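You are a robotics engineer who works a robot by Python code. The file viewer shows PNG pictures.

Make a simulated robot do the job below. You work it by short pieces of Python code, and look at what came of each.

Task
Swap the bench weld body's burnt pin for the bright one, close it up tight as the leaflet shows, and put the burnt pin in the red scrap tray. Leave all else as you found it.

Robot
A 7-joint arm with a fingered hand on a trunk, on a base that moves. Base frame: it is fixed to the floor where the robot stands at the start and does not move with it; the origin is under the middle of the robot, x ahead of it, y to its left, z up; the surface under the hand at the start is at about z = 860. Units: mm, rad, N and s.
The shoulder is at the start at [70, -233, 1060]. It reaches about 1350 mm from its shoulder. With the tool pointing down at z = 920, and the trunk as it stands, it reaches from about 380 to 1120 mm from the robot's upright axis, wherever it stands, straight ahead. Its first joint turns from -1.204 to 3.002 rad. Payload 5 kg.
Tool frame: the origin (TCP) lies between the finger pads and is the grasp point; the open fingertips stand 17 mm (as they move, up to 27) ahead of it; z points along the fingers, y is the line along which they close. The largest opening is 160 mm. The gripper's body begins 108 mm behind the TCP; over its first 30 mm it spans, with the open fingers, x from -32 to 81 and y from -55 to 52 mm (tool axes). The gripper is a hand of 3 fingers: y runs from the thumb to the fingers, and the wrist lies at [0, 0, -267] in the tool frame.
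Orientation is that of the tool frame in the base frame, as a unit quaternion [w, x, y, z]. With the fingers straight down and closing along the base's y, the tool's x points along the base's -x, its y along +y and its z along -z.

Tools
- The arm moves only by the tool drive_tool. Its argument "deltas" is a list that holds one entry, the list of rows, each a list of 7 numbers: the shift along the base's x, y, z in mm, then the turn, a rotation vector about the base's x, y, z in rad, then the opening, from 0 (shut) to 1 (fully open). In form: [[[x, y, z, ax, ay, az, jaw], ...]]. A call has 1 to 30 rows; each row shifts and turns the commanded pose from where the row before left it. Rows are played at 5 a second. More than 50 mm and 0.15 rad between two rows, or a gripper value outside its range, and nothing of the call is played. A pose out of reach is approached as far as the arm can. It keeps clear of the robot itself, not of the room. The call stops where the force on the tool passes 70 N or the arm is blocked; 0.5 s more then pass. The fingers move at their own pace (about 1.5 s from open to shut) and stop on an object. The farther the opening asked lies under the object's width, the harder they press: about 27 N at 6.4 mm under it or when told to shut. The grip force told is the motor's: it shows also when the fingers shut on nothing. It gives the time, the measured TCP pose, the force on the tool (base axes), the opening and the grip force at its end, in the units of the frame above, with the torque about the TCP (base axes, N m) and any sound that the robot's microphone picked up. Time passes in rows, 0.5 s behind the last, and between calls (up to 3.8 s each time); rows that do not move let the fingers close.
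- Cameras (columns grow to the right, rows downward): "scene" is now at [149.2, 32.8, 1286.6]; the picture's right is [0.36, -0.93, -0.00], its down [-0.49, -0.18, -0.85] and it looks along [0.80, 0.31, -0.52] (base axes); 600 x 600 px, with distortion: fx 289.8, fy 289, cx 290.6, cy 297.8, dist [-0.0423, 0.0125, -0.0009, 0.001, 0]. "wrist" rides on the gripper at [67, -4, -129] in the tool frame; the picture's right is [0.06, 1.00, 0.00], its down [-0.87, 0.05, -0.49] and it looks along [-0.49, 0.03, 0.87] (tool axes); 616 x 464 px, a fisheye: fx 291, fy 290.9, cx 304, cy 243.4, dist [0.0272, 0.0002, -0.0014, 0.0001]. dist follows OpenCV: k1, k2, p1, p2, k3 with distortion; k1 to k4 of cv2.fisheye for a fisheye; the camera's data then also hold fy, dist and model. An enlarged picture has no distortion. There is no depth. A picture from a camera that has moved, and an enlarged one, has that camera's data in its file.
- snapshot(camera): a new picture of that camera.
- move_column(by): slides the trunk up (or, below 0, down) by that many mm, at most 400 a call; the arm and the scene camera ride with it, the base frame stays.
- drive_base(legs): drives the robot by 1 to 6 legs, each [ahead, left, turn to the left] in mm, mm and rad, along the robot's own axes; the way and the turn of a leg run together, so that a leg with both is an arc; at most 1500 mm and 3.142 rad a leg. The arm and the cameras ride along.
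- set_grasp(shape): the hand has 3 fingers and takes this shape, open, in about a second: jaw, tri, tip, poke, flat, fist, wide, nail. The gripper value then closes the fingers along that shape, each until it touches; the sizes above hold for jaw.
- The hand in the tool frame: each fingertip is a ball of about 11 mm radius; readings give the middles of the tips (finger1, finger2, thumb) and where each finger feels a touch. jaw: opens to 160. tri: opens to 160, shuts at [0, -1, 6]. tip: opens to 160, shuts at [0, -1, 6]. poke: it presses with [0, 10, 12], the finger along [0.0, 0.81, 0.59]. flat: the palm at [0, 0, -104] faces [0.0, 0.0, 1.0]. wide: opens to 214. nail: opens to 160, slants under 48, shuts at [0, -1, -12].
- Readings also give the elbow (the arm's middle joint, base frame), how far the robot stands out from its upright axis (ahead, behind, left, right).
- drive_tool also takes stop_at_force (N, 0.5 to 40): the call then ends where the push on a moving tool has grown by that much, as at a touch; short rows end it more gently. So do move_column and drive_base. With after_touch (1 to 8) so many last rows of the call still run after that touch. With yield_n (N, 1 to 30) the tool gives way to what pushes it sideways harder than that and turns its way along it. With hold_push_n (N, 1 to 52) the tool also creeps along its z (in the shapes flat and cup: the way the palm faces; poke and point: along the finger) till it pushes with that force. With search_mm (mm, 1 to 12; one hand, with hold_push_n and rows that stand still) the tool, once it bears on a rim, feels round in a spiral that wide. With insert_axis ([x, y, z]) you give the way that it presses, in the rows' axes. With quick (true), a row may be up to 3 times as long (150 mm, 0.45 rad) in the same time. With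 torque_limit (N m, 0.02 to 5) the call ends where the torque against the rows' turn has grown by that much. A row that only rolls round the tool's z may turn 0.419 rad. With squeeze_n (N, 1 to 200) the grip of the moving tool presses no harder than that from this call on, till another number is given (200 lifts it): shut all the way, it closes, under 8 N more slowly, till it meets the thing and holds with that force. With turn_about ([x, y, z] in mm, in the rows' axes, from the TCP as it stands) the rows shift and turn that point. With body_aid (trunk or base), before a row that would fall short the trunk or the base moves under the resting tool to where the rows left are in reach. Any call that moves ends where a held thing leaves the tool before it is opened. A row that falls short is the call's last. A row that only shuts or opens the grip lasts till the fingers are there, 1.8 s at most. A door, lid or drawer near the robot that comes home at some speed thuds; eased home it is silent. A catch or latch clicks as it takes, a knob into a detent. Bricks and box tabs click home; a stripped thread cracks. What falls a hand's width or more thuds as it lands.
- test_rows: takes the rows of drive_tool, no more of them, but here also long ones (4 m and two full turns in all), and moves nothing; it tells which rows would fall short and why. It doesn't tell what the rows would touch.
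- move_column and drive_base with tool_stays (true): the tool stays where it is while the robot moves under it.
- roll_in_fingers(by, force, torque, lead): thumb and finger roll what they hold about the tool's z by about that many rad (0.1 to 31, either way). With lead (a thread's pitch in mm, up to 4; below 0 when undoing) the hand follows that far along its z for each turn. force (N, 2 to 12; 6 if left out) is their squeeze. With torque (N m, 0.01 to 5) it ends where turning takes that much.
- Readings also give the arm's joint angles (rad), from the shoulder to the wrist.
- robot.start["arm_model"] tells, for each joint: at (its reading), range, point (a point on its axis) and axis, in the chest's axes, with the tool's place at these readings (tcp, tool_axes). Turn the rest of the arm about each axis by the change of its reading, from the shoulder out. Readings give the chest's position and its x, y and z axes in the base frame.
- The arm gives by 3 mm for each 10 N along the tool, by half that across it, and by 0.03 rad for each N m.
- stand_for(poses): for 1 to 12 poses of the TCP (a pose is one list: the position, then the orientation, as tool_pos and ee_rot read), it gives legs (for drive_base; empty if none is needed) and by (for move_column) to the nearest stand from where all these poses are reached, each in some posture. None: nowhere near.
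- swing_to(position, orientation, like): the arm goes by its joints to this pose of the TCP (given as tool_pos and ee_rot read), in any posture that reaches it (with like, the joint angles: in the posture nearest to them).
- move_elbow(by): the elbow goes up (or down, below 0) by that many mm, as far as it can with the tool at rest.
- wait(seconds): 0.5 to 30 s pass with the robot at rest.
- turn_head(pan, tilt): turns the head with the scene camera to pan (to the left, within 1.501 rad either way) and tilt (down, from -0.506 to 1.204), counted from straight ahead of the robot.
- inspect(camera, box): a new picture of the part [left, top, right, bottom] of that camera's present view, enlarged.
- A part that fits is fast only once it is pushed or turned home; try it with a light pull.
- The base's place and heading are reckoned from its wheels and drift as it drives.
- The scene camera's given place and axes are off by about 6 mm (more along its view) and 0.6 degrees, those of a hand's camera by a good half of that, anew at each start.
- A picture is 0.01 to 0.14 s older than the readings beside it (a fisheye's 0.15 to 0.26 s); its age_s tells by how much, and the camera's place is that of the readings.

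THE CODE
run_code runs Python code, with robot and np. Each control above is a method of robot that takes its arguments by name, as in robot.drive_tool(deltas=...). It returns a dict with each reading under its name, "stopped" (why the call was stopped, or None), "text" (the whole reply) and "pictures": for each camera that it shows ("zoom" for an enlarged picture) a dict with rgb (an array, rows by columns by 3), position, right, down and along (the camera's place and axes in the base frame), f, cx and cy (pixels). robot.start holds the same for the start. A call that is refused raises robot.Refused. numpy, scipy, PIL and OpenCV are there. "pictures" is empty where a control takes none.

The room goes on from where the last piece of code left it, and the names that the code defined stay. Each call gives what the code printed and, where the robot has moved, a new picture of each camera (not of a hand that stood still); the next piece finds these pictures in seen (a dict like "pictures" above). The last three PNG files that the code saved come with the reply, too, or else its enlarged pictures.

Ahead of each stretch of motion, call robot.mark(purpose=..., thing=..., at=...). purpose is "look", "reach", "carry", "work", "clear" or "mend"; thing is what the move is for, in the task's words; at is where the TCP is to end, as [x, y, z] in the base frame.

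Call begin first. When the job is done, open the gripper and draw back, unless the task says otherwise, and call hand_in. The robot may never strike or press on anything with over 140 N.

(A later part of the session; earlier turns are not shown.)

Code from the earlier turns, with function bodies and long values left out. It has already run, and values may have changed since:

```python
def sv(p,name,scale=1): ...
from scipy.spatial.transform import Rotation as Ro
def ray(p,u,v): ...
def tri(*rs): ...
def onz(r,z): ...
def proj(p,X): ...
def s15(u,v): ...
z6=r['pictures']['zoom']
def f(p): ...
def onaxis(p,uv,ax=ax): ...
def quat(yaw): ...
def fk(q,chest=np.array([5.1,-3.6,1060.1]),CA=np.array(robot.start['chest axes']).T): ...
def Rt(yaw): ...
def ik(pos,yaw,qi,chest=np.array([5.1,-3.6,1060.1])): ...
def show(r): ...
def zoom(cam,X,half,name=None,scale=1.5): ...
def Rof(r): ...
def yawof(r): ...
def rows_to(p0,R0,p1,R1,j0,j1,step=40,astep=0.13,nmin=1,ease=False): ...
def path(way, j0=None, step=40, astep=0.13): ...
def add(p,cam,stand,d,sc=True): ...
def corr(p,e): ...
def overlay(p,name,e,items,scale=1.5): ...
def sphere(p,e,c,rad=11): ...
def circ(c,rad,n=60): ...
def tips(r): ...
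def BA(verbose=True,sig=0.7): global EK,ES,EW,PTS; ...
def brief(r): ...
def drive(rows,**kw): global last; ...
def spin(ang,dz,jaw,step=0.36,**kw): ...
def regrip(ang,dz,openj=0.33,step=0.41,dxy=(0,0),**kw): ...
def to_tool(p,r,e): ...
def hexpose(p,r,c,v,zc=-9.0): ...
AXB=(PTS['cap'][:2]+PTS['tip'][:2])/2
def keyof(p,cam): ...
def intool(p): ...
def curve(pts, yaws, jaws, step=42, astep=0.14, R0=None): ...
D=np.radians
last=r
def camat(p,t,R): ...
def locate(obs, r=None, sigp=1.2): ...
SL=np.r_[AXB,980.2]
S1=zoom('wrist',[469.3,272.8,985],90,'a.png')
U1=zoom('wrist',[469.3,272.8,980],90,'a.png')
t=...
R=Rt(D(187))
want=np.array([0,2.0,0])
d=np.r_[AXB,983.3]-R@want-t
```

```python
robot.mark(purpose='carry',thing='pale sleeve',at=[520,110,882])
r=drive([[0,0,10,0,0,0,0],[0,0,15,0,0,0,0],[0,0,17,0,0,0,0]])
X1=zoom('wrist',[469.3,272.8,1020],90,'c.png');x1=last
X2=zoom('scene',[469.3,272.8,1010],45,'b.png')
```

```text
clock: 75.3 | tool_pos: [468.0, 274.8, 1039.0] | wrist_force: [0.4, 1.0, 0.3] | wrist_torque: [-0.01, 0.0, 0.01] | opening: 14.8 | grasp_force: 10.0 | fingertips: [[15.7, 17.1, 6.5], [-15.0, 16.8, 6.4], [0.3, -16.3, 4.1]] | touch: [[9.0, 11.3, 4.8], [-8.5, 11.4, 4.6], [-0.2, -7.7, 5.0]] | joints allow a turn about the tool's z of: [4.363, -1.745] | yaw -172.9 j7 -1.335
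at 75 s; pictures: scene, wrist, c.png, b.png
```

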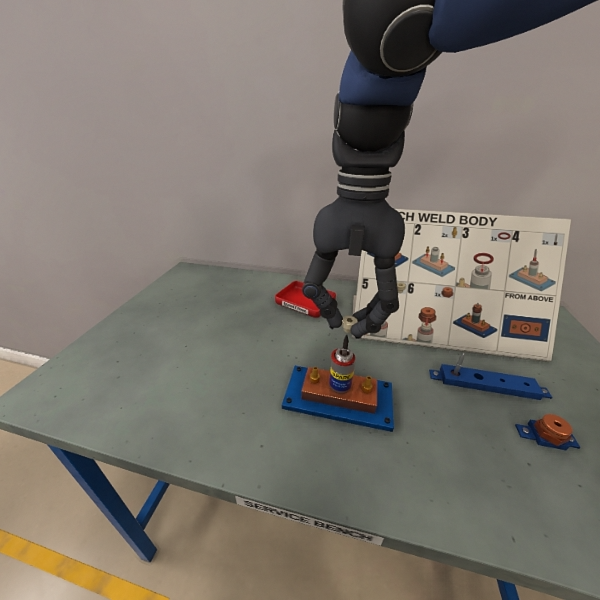

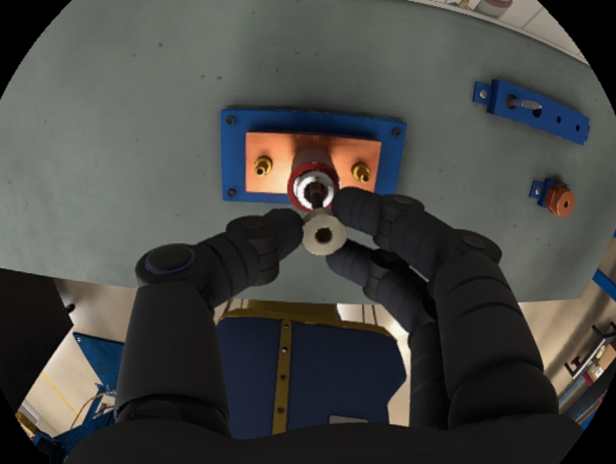

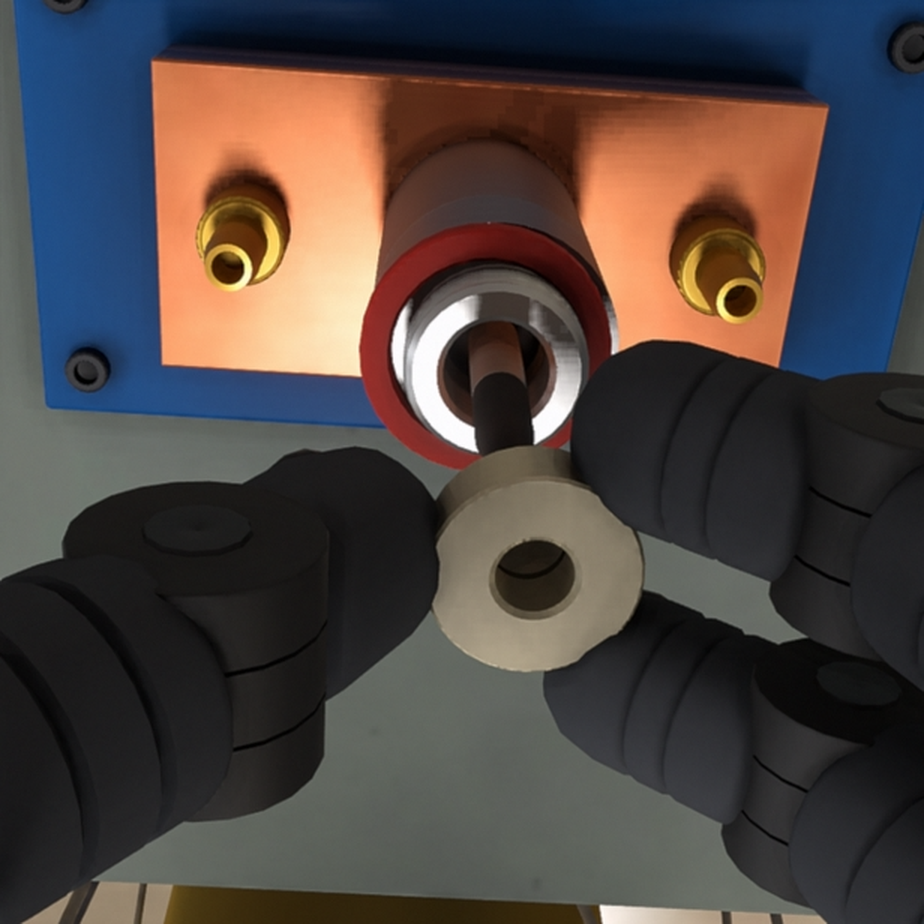

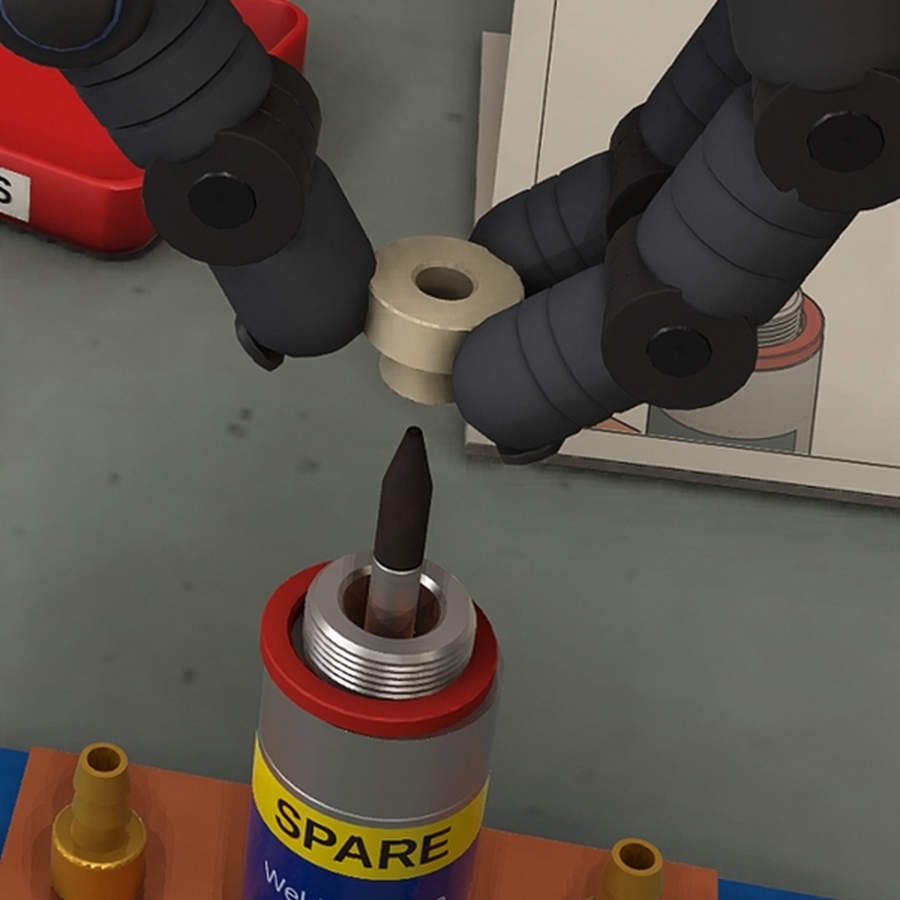

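```python
robot.mark(purpose='carry',thing='pale sleeve',at=[520,110,881])
r=drive(curve([[485,215,1030],[515,120,950],[520,110,893]],[D(187)]*4,[0]*4,step=35))
r=drive([[0,0,-4,0,0,0,0]]*2+[[0,0,-1.5,0,0,0,0]]*7,stop_at_force=1.8)
Y1=zoom('wrist',[520,107,875],90,'a.png');y1=last
Y2=zoom('scene',[520,107,875],35,'b.png')
```

```text
clock: 77.4 | tool_pos: [521.5, 112.3, 893.4] | wrist_force: [-0.2, 0.7, 0.1] | wrist_torque: [0.0, 0.0, 0.0] | opening: 14.7 | grasp_force: 10.1 | fingertips: [[15.7, 17.1, 6.5], [-15.0, 16.8, 6.4], [0.3, -16.3, 4.1]] | touch: [[8.9, 10.4, 4.6], [-8.7, 10.8, 4.5], [0.6, -8.6, 4.8]] | joints allow a turn about the tool's z of: [4.538, -1.396] | yaw -172.9 j7 -1.538
clock: 79.4 | tool_pos: [520.9, 110.1, 879.0] | wrist_force: [0.1, 0.7, 0.5] | wrist_torque: [0.03, 0.0, 0.01] | opening: 15.2 | grasp_force: 9.8 | fingertips: [[15.7, 17.1, 6.5], [-15.0, 16.8, 6.4], [0.3, -16.3, 4.1]] | touch: [[7.9, 11.8, 5.1], [-9.5, 11.4, 4.8], [0.6, -9.0, 3.9]] | joints allow a turn about the tool's z of: [4.538, -1.396] | stopped in row 8: the force on the tool changed by as much as was asked; the commanded pose now lies on the row's line, as far along as the tool got | yaw -172.9 j7 -1.532
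at 79 s; pictures: scene, wrist, a.png, b.png
```

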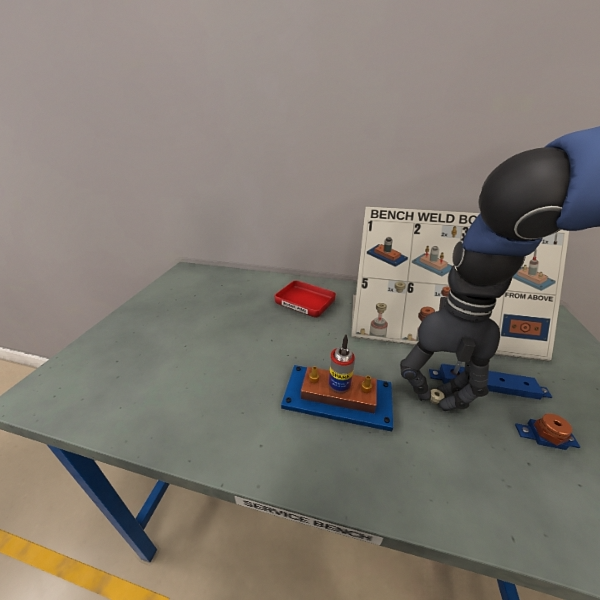

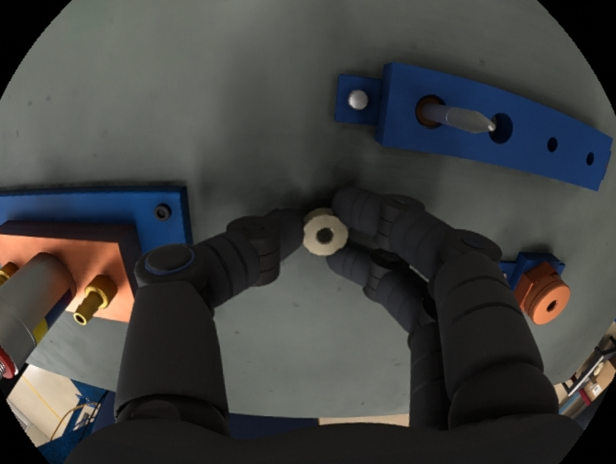

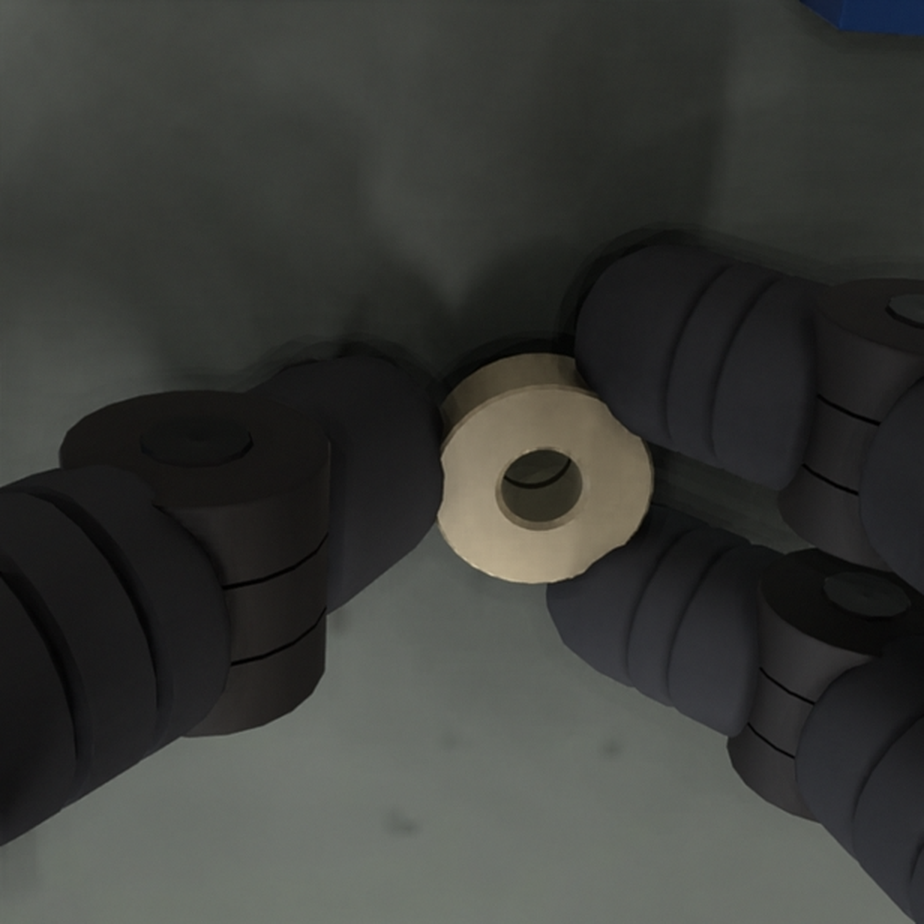

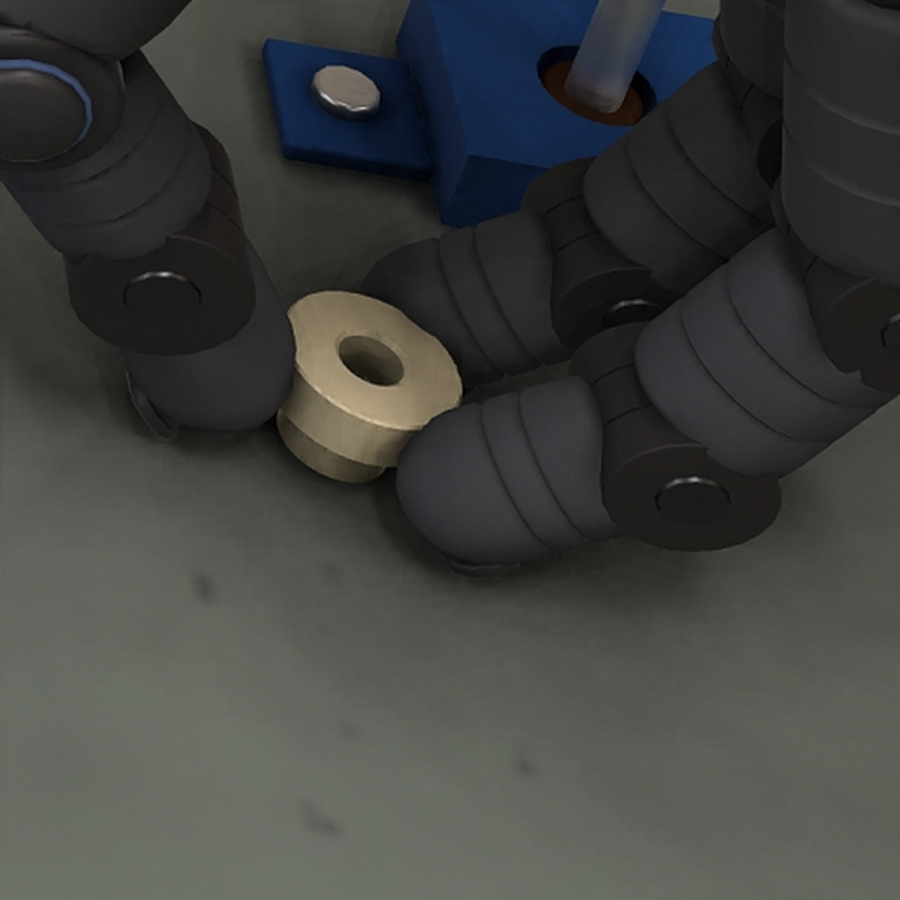

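```python
sleeveplace=last
robot.mark(purpose='clear',thing='pale sleeve',at=[521,110,915])
r=drive([[0,0,0,0,0,0,0.19],[0,0,0,0,0,0,0.21],[0,0,12,0,0,0,0.21],[0,0,24,0,0,0,0.21]])
Z1=zoom('wrist',[520,107,875],60,'c.png');z1r=last
Z2=zoom('scene',[520,107,875],35)
Z3=zoom('wrist',[594,70,900],80)
R=Rt(D(187));PINOFF=np.array([7.5,-0.3,0]);tgt=np.r_[AXB,1035]-R@PINOFF;print(tgt)
robot.mark(purpose='reach',thing='burnt pin',at=[float(tgt[0]),float(tgt[1]),994])
r=drive(curve([[510,135,990],[478,225,1035],tgt],[D(187)]*4,[0.21,0.18,0.13,0.11],step=35))
a1=zoom('wrist',[469.3,272.8,995],90,'a.png');a1r=last
a2=zoom('scene',[469.3,272.8,1005],45,'b.png')
```

```text
clock: 81.5 | tool_pos: [520.4, 110.8, 914.9] | wrist_force: [1.5, -0.2, 0.7] | wrist_torque: [0.03, 0.05, -0.01] | opening: 34.9 | grasp_force: 0.0 | fingertips: [[15.3, 27.5, 5.5], [-14.6, 27.1, 6.9], [-0.1, -29.2, 5.5]] | joints allow a turn about the tool's z of: [4.538, -1.396] | yaw -172.8 j7 -1.552
[ 461.83  271.6  1035.  ]
clock: 83.4 | tool_pos: [461.4, 272.6, 1036.0] | wrist_force: [-1.0, 0.2, -0.4] | wrist_torque: [0.03, 0.01, -0.02] | opening: 19.1 | grasp_force: 0.0 | fingertips: [[14.5, 19.4, 5.7], [-14.4, 19.1, 5.7], [0.7, -20.5, 4.4]] | joints allow a turn about the tool's z of: [4.363, -1.745] | yaw -172.9 j7 -1.321
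at 83 s; pictures: scene, wrist, c.png, a.png, b.png
```

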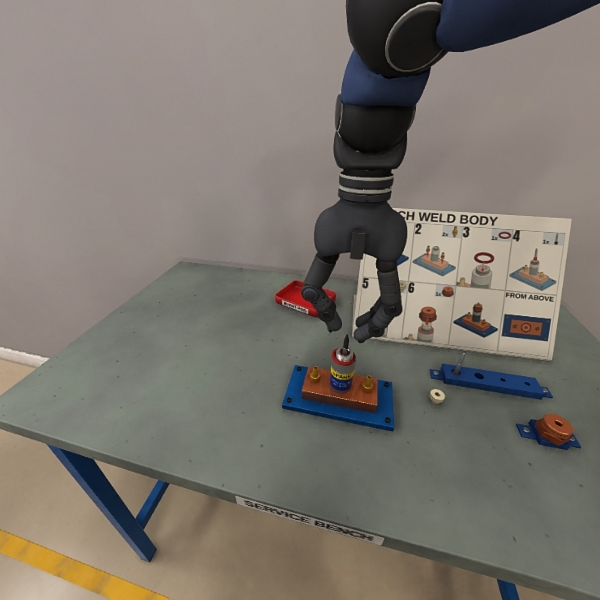

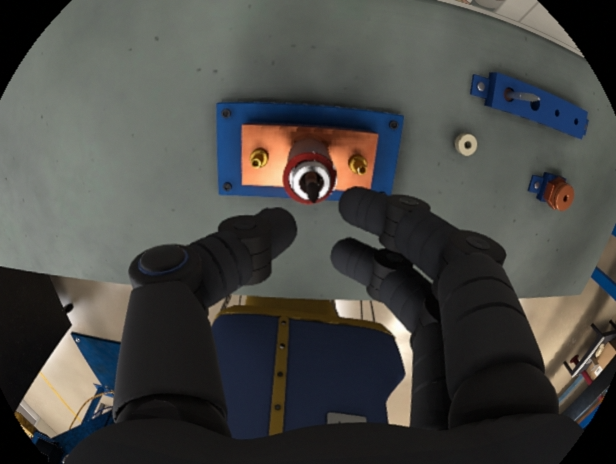

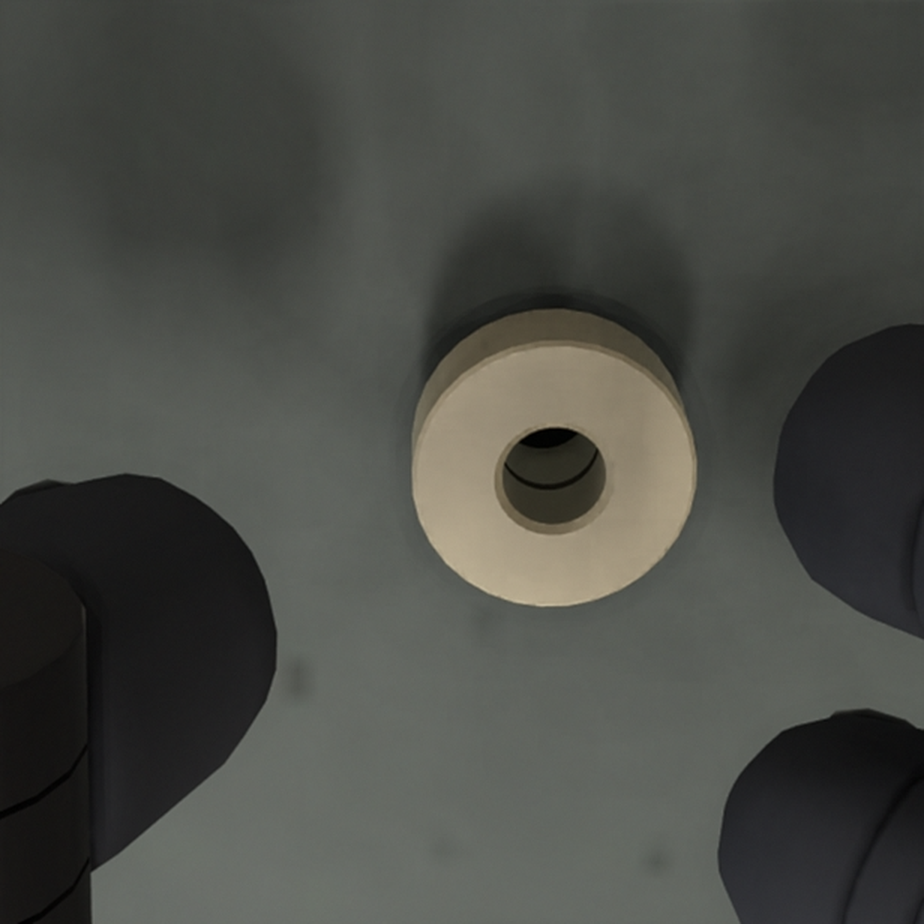

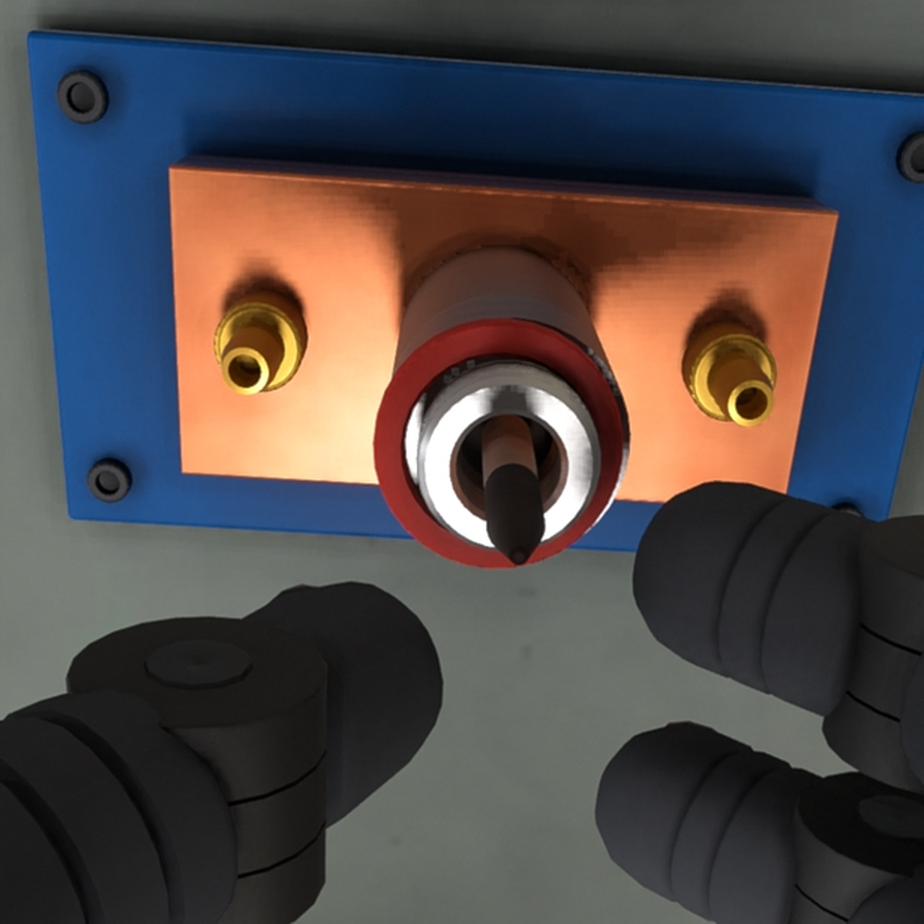

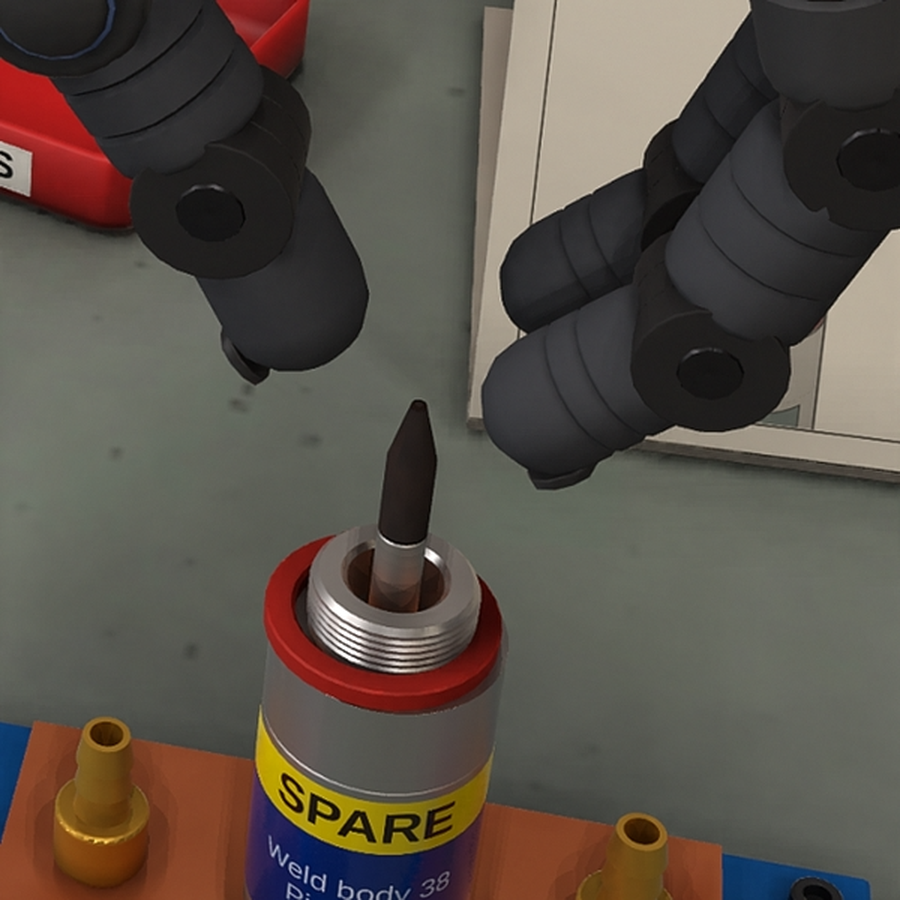

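```python
t=locate([(a1,PTS['tip'],(518,556)),(a1,PTS['nL'],(246,370)),(a1,PTS['nR'],(750,403)),(a1,PTS['cBL'],(170,167)),(a1,PTS['cBR'],(839,212)),(a1,PTS['cFL'],(183,472)),(a1,PTS['bBL'],(82,96))],sigp=1.5)
R=Rt(D(187));d=np.r_[AXB,994]-R@PINOFF-t;print(d)
robot.mark(purpose='reach',thing='burnt pin',at=[461.8,271.6,994])
r=drive([[d[0]*w,d[1]*w,d[2]*z,0,0,0,j] for w,z,j in zip([.5,.5,0,0,0],[.3,.3,.25,.15,0],[.11,.1,.09,.08,.08])]+[[0,0,0,0,0,0,0]]*3,squeeze_n=10)
b1=zoom('wrist',[469.3,272.8,990],90,'a.png');b1r=last
b2=zoom('scene',[469.3,272.8,990],40,'b.png')
```

```text
tcp [ 462.34  271.23 1037.  ] vs read [ 461.4  272.6 1036. ] rot [-4.17 -0.08  1.99] res [-1.66 -0.28 -0.62  1.16  1.03 -0.99  0.83 -1.13  0.5  -0.32  0.58  1.51
  0.43  0.3 ]
[ -0.5    0.37 -43.  ]
clock: 85.7 | tool_pos: [462.6, 271.9, 994.4] | wrist_force: [0.6, -0.7, 0.2] | mean force: [0.18, 0.1, 0.17] | wrist_torque: [-0.02, -0.03, -0.01] | opening: 0.2 | grasp_force: 10.2 | fingertips: [[15.6, 11.8, 7.2], [-14.9, 5.5, 3.8], [-0.7, -8.6, 4.0]] | touch: [[9.8, 5.4, 6.4], -, [4.4, -1.6, 3.9]] | joints allow a turn about the tool's z of: [4.189, -1.745] | yaw -172.9 j7 -1.281
at 86 s; pictures: scene, wrist, a.png, b.png
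```

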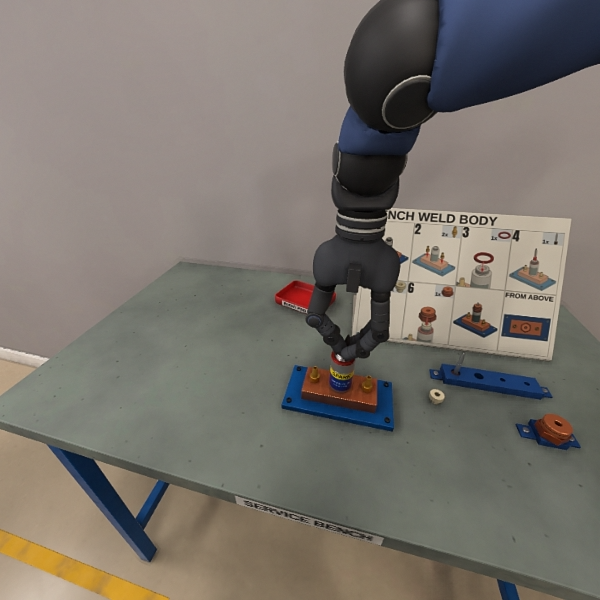

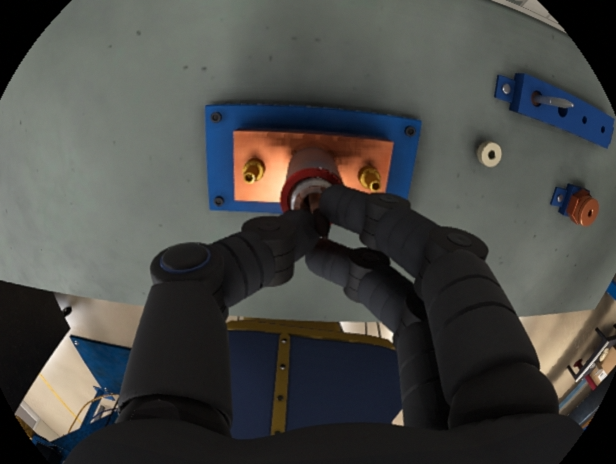

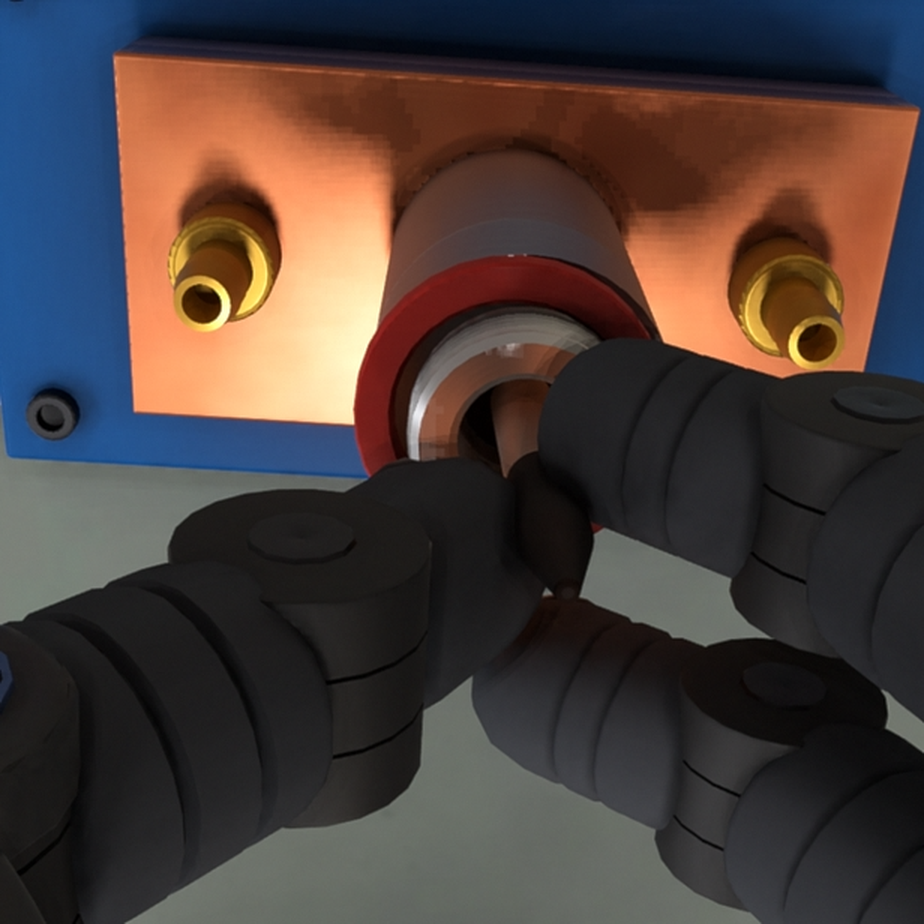

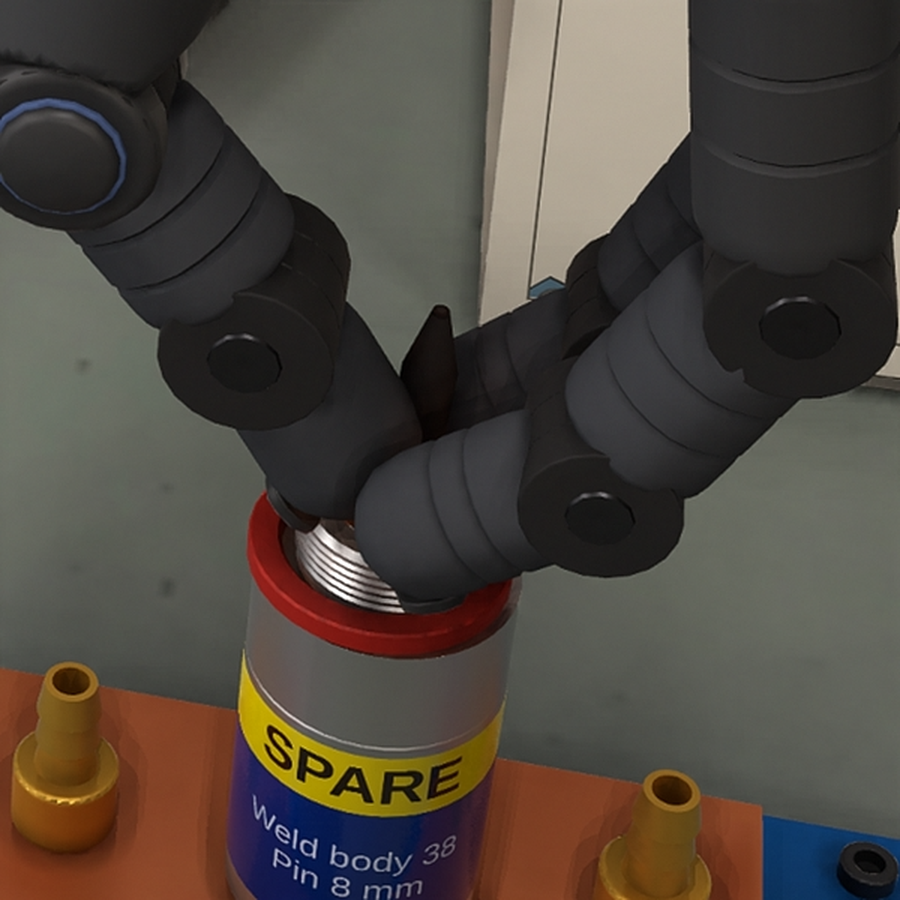

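```python
robot.mark(purpose='carry',thing='burnt pin',at=[462,273.5,1045])
r=drive([[-0.1,1.4,2,0,0,0,0],[0,0.3,4,0,0,0,0]]+[[0,0,5,0,0,0,0]]*9,stop_at_force=6)
c1=zoom('wrist',[469.3,272.8,1020],90,'a.png');c1r=last
c2=zoom('scene',[469.3,272.8,1015],45,'b.png')
```

```text
clock: 88.3 | tool_pos: [462.3, 273.1, 1044.8] | wrist_force: [0.6, -1.0, 0.8] | wrist_torque: [-0.01, -0.01, 0.02] | opening: 0.2 | grasp_force: 9.7 | fingertips: [[15.6, 11.8, 7.2], [-14.9, 5.5, 3.8], [-0.7, -8.6, 4.0]] | touch: [[9.9, 4.1, 6.3], -, [3.9, -1.2, 4.8]] | joints allow a turn about the tool's z of: [4.363, -1.745] | yaw -172.8 j7 -1.328
at 88 s; pictures: scene, wrist, a.png, b.png
```

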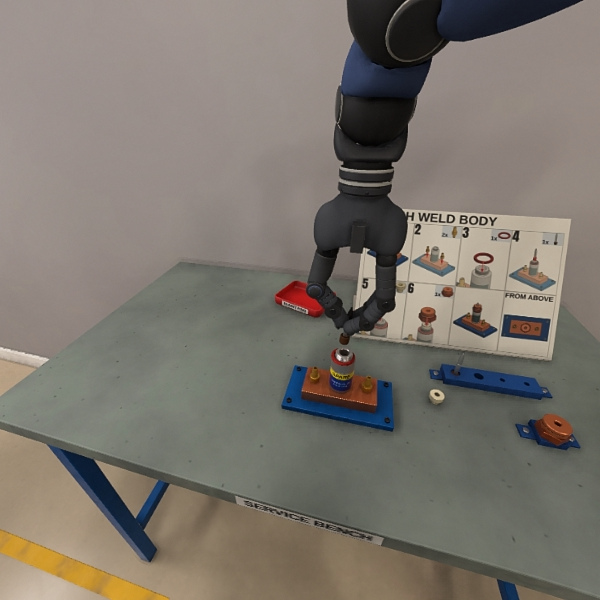

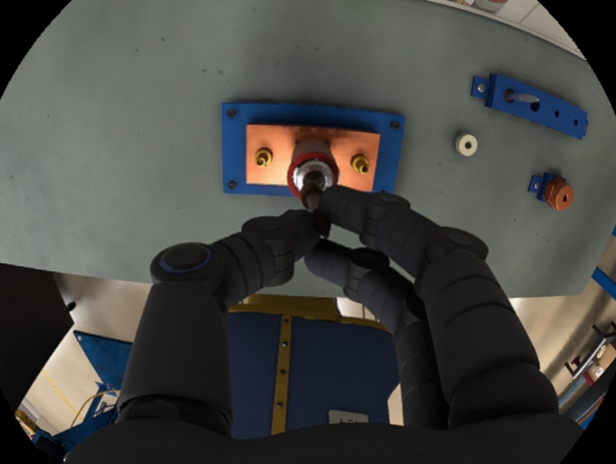

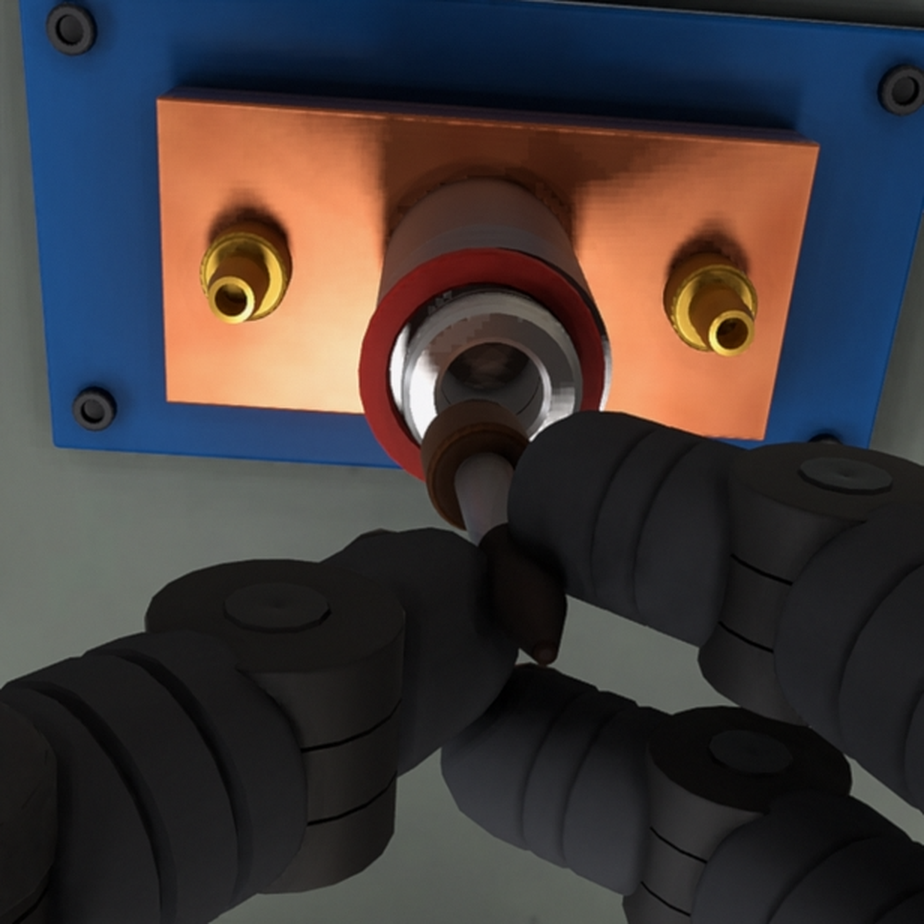

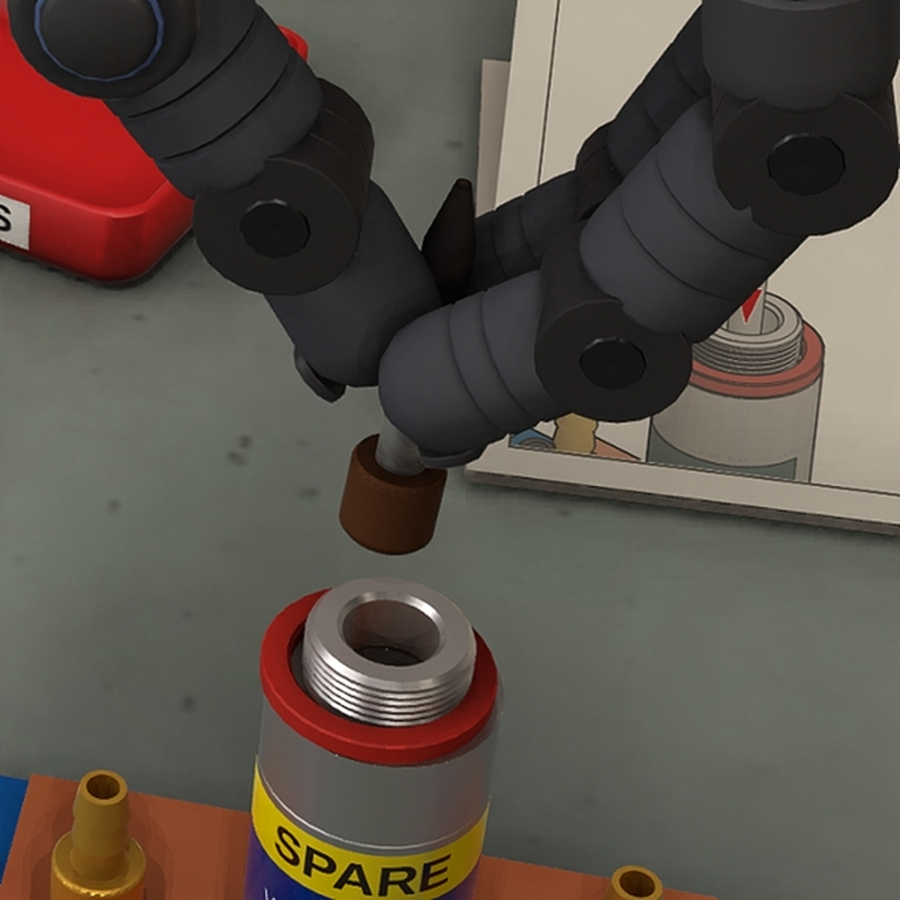

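```python
TR=zoom('scene',[766,436,875],40,'a.png')
q=corr(z6,ES);print([onz(ray(q,*s15(*uv)),884) for uv in[(131,425),(380,290),(711,402),(480,562)]], onz(ray(q,*s15(480,625)),860))
def curveR(pts,Rs,jaws,step=42,astep=0.135):
    from scipy.interpolate import PchipInterpolator
    P=np.array([last['tool_pos']]+list(pts),float);Rs=[CMDR]+list(Rs);J=np.array(jaws,float)
    rv=np.array([Ro.from_matrix(Ri@Rs[0].T).as_rotvec() for Ri in Rs])
    seg=np.maximum(np.linalg.norm(np.diff(P,axis=0),axis=1)/step,np.linalg.norm(np.diff(rv,axis=0),axis=1)/astep);t=np.r_[0,np.cumsum(np.maximum(seg,1))]
    F=PchipInterpolator(t,np.c_[P,rv,J]);n=int(np.ceil(t[-1]))
    while True:
        Q=F(np.linspace(0,t[-1],n+1));d=np.diff(Q[:,:3],axis=0);RR=Ro.from_rotvec(Q[:,3:6]);dr=(RR[1:]*RR[:-1].inv()).as_rotvec()
        if np.linalg.norm(d,axis=1).max()<49 and np.linalg.norm(dr,axis=1).max()<0.148:break
        n+=1
    return [[*d[i],*dr[i],float(np.clip(Q[i+1,6],0,1))] for i in range(n)]
CMDR=Rt(D(187))
def lean(a,yaw=D(168)): # fingers point along the tray's short axis
    u=np.array([np.cos(yaw-np.pi),np.sin(yaw-np.pi),0]);return Ro.from_rotvec(-a*np.cross([0,0,1],u)).as_matrix()@Rt(yaw)
RT=lean(0.7);print(RT)
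HEAD=np.array([7,-2.5,52.]);u=np.array([np.cos(D(-12)),np.sin(D(-12)),0])
tg=np.array([764,436,868])+u*30-RT@HEAD;print(tg)
rows=curveR([[540,370,1040],[690,440,975],tg+[0,0,18]],[lean(0.1,D(182)),lean(0.5,D(171)),RT],[0]*4)
print(len(rows),robot.test_rows(deltas=[rows+[[0,0,-18,0,0,0,0]]])['text'])
```

```text
[array([718.79, 505.92, 884.  ]), array([817.68, 482.69, 884.  ]), array([790.71, 356.19, 884.  ]), array([690.71, 376.76, 884.  ])] [694.91 381.5  860.  ]
[[ 0.75 -0.21  0.63]
 [-0.16 -0.98 -0.13]
 [ 0.64 -0.   -0.76]]
[754.82 435.4  903.26]
10 every row is in reach
fingertips at the last pose, as now bent (base frame): [[768.0, 422.0, 906.0], [744.0, 433.0, 889.0], [759.0, 444.0, 899.0]]
at 88 s; pictures: scene, wrist, a.png
```

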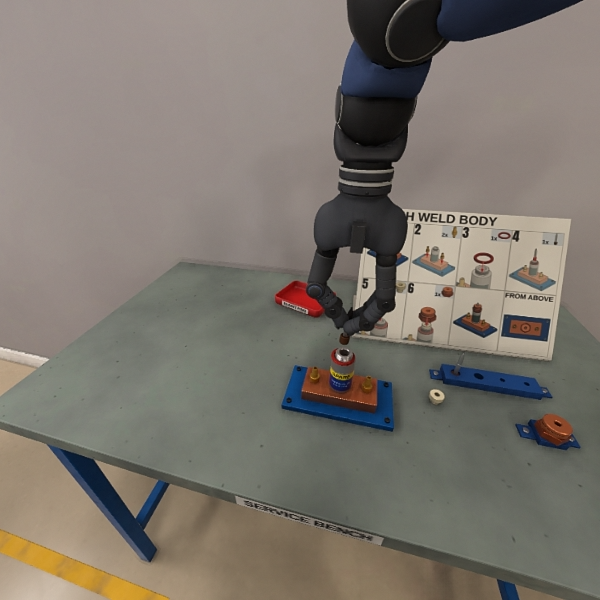

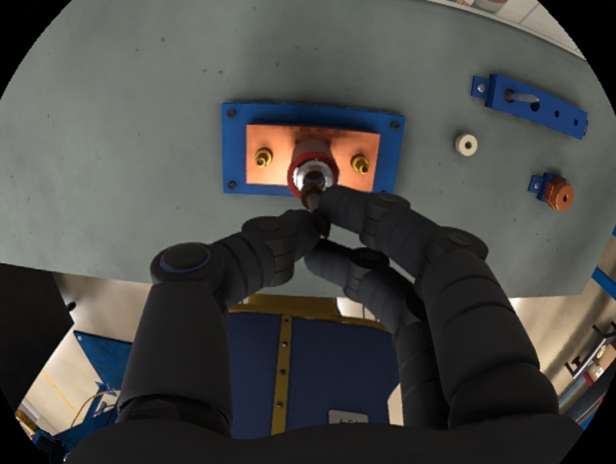

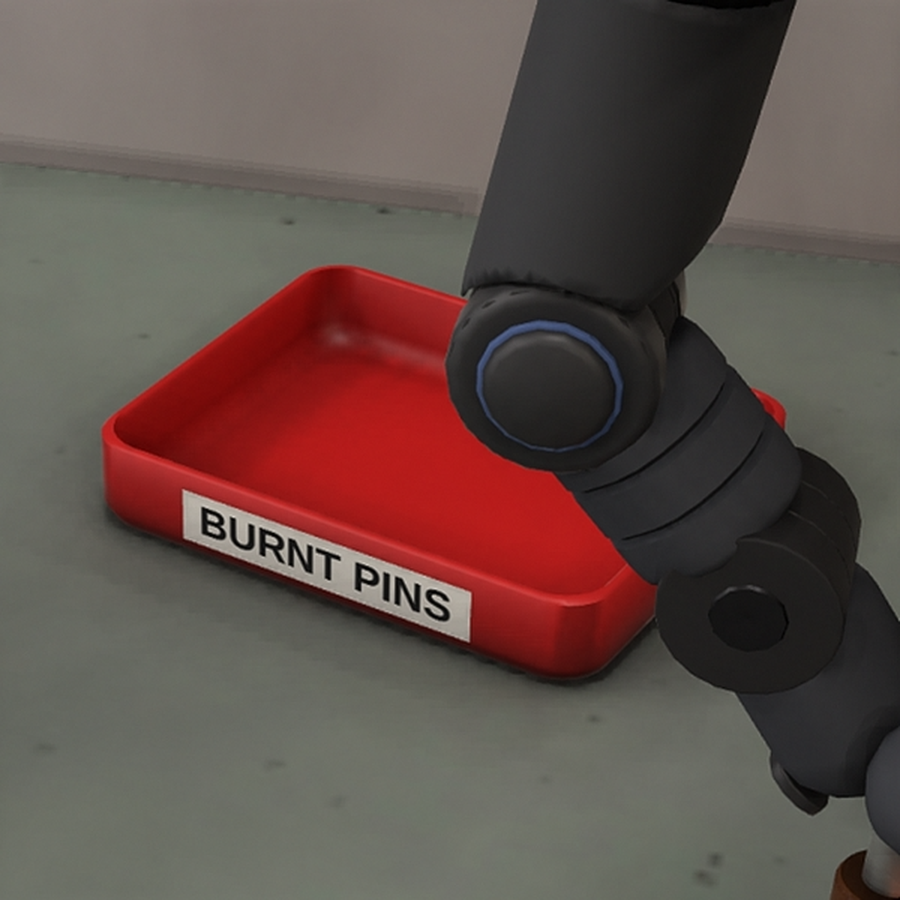

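```python
tg=np.array([757,433,868])+u*27-RT@HEAD
robot.mark(purpose='carry',thing='burnt pin',at=[float(x) for x in tg])
r=drive(curveR([[535,365,1040],[680,437,980],tg+[0,0,18]],[lean(0.1,D(182)),lean(0.5,D(171)),RT],[0]*4,step=34,astep=0.1));CMDR=RT
d1=zoom('wrist',[765,433,880],130,'a.png')
d2=zoom('scene',[757,433,885],45,'b.png')
```

```text
clock: 91.9 | tool_pos: [744.0, 432.2, 921.1] | wrist_force: [-0.1, 0.4, -0.5] | wrist_torque: [0.0, 0.02, 0.02] | opening: 0.2 | grasp_force: 10.4 | fingertips: [[14.6, 10.5, 6.9], [-14.9, 5.5, 3.8], [-0.8, -10.0, 4.6]] | touch: [[10.4, 4.4, 6.4], -, [4.3, -2.0, 5.1]] | joints allow a turn about the tool's z of: [4.014, -0.524] | yaw 168.0 j7 -1.045
at 92 s; pictures: scene, wrist, a.png, b.png
```

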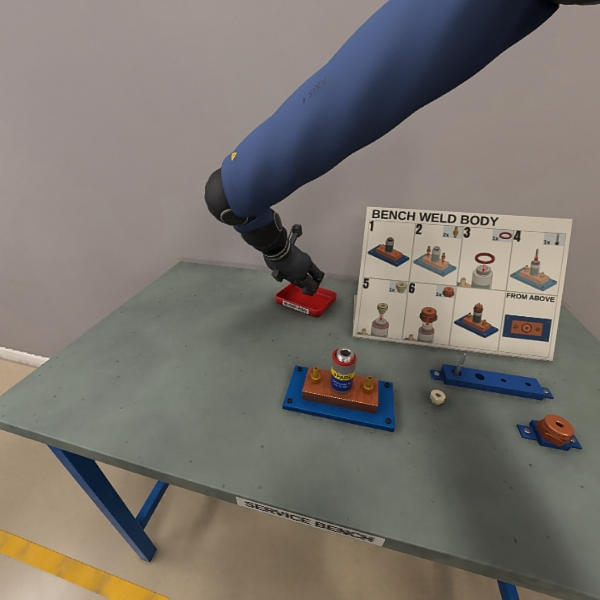

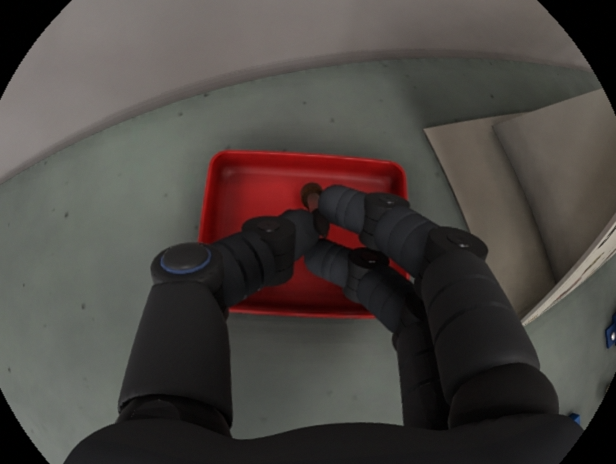

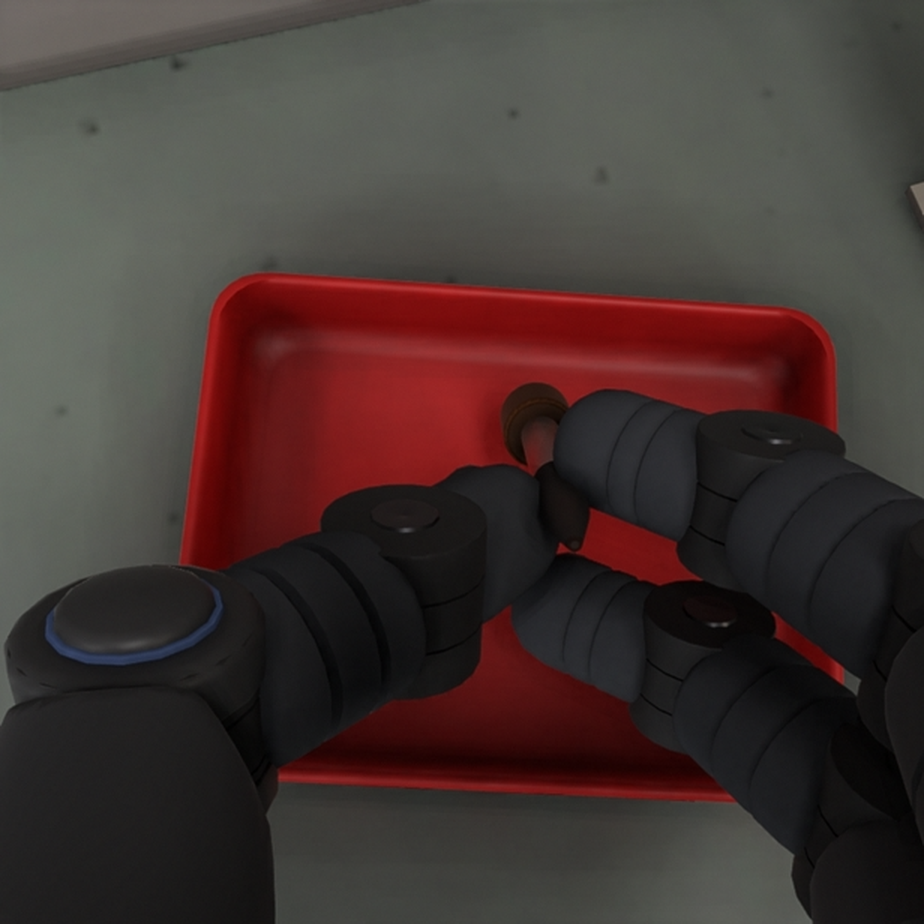

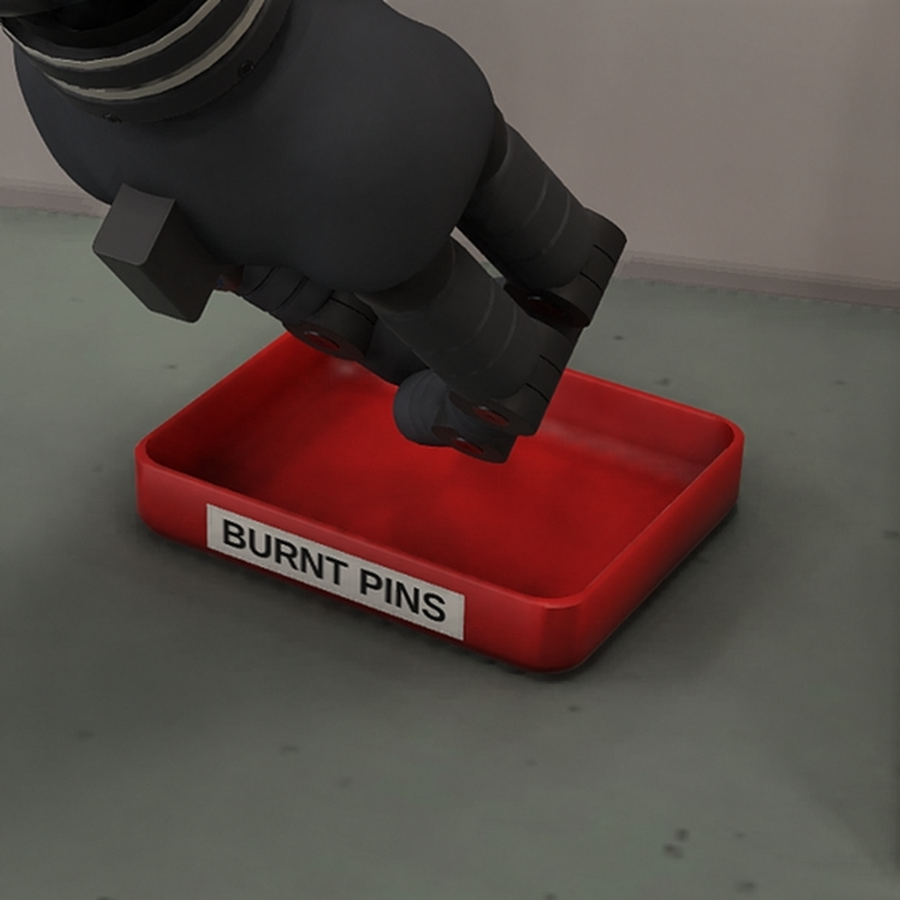

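```python
robot.mark(purpose='carry',thing='burnt pin',at=[float(x) for x in tg])
r=drive([[0,0,-4,0,0,0,0]]*3+[[0,0,-2,0,0,0,0]]*5,stop_at_force=2)
robot.mark(purpose='clear',thing='burnt pin',at=[715,438,950])
r=drive([[0,0,0,0,0,0,0.2],[0,0,0,0,0,0,0.2],[-10,2,18,0,0,0,0.2],[-18,4,30,0,0,0,0.2]])
d1=zoom('wrist',[757,433,865],110,'a.png')
d2=zoom('scene',[757,433,885],45,'b.png')
```

```text
clock: 93.9 | tool_pos: [743.8, 433.0, 897.7] | wrist_force: [-0.2, 0.3, 1.4] | wrist_torque: [-0.01, -0.04, 0.0] | opening: 0.2 | grasp_force: 10.2 | fingertips: [[15.5, 9.8, 5.8], [-14.9, 5.5, 3.8], [0.5, -9.6, 4.9]] | touch: [[11.5, 3.1, 4.9], -, [4.0, -1.8, 4.9]] | joints allow a turn about the tool's z of: [4.014, -0.524] | yaw 167.9 j7 -1.025
clock: 97.0 | tool_pos: [714.7, 437.6, 947.2] | wrist_force: [0.5, -0.7, -0.1] | wrist_torque: [0.01, 0.01, 0.03] | opening: 32.5 | grasp_force: 0.1 | fingertips: [[15.0, 26.2, 6.3], [-14.3, 25.4, 6.3], [0.1, -28.1, 5.2]] | joints allow a turn about the tool's z of: [4.014, -0.524] | yaw 167.9 j7 -1.021
at 97 s; pictures: scene, wrist, a.png, b.png
```

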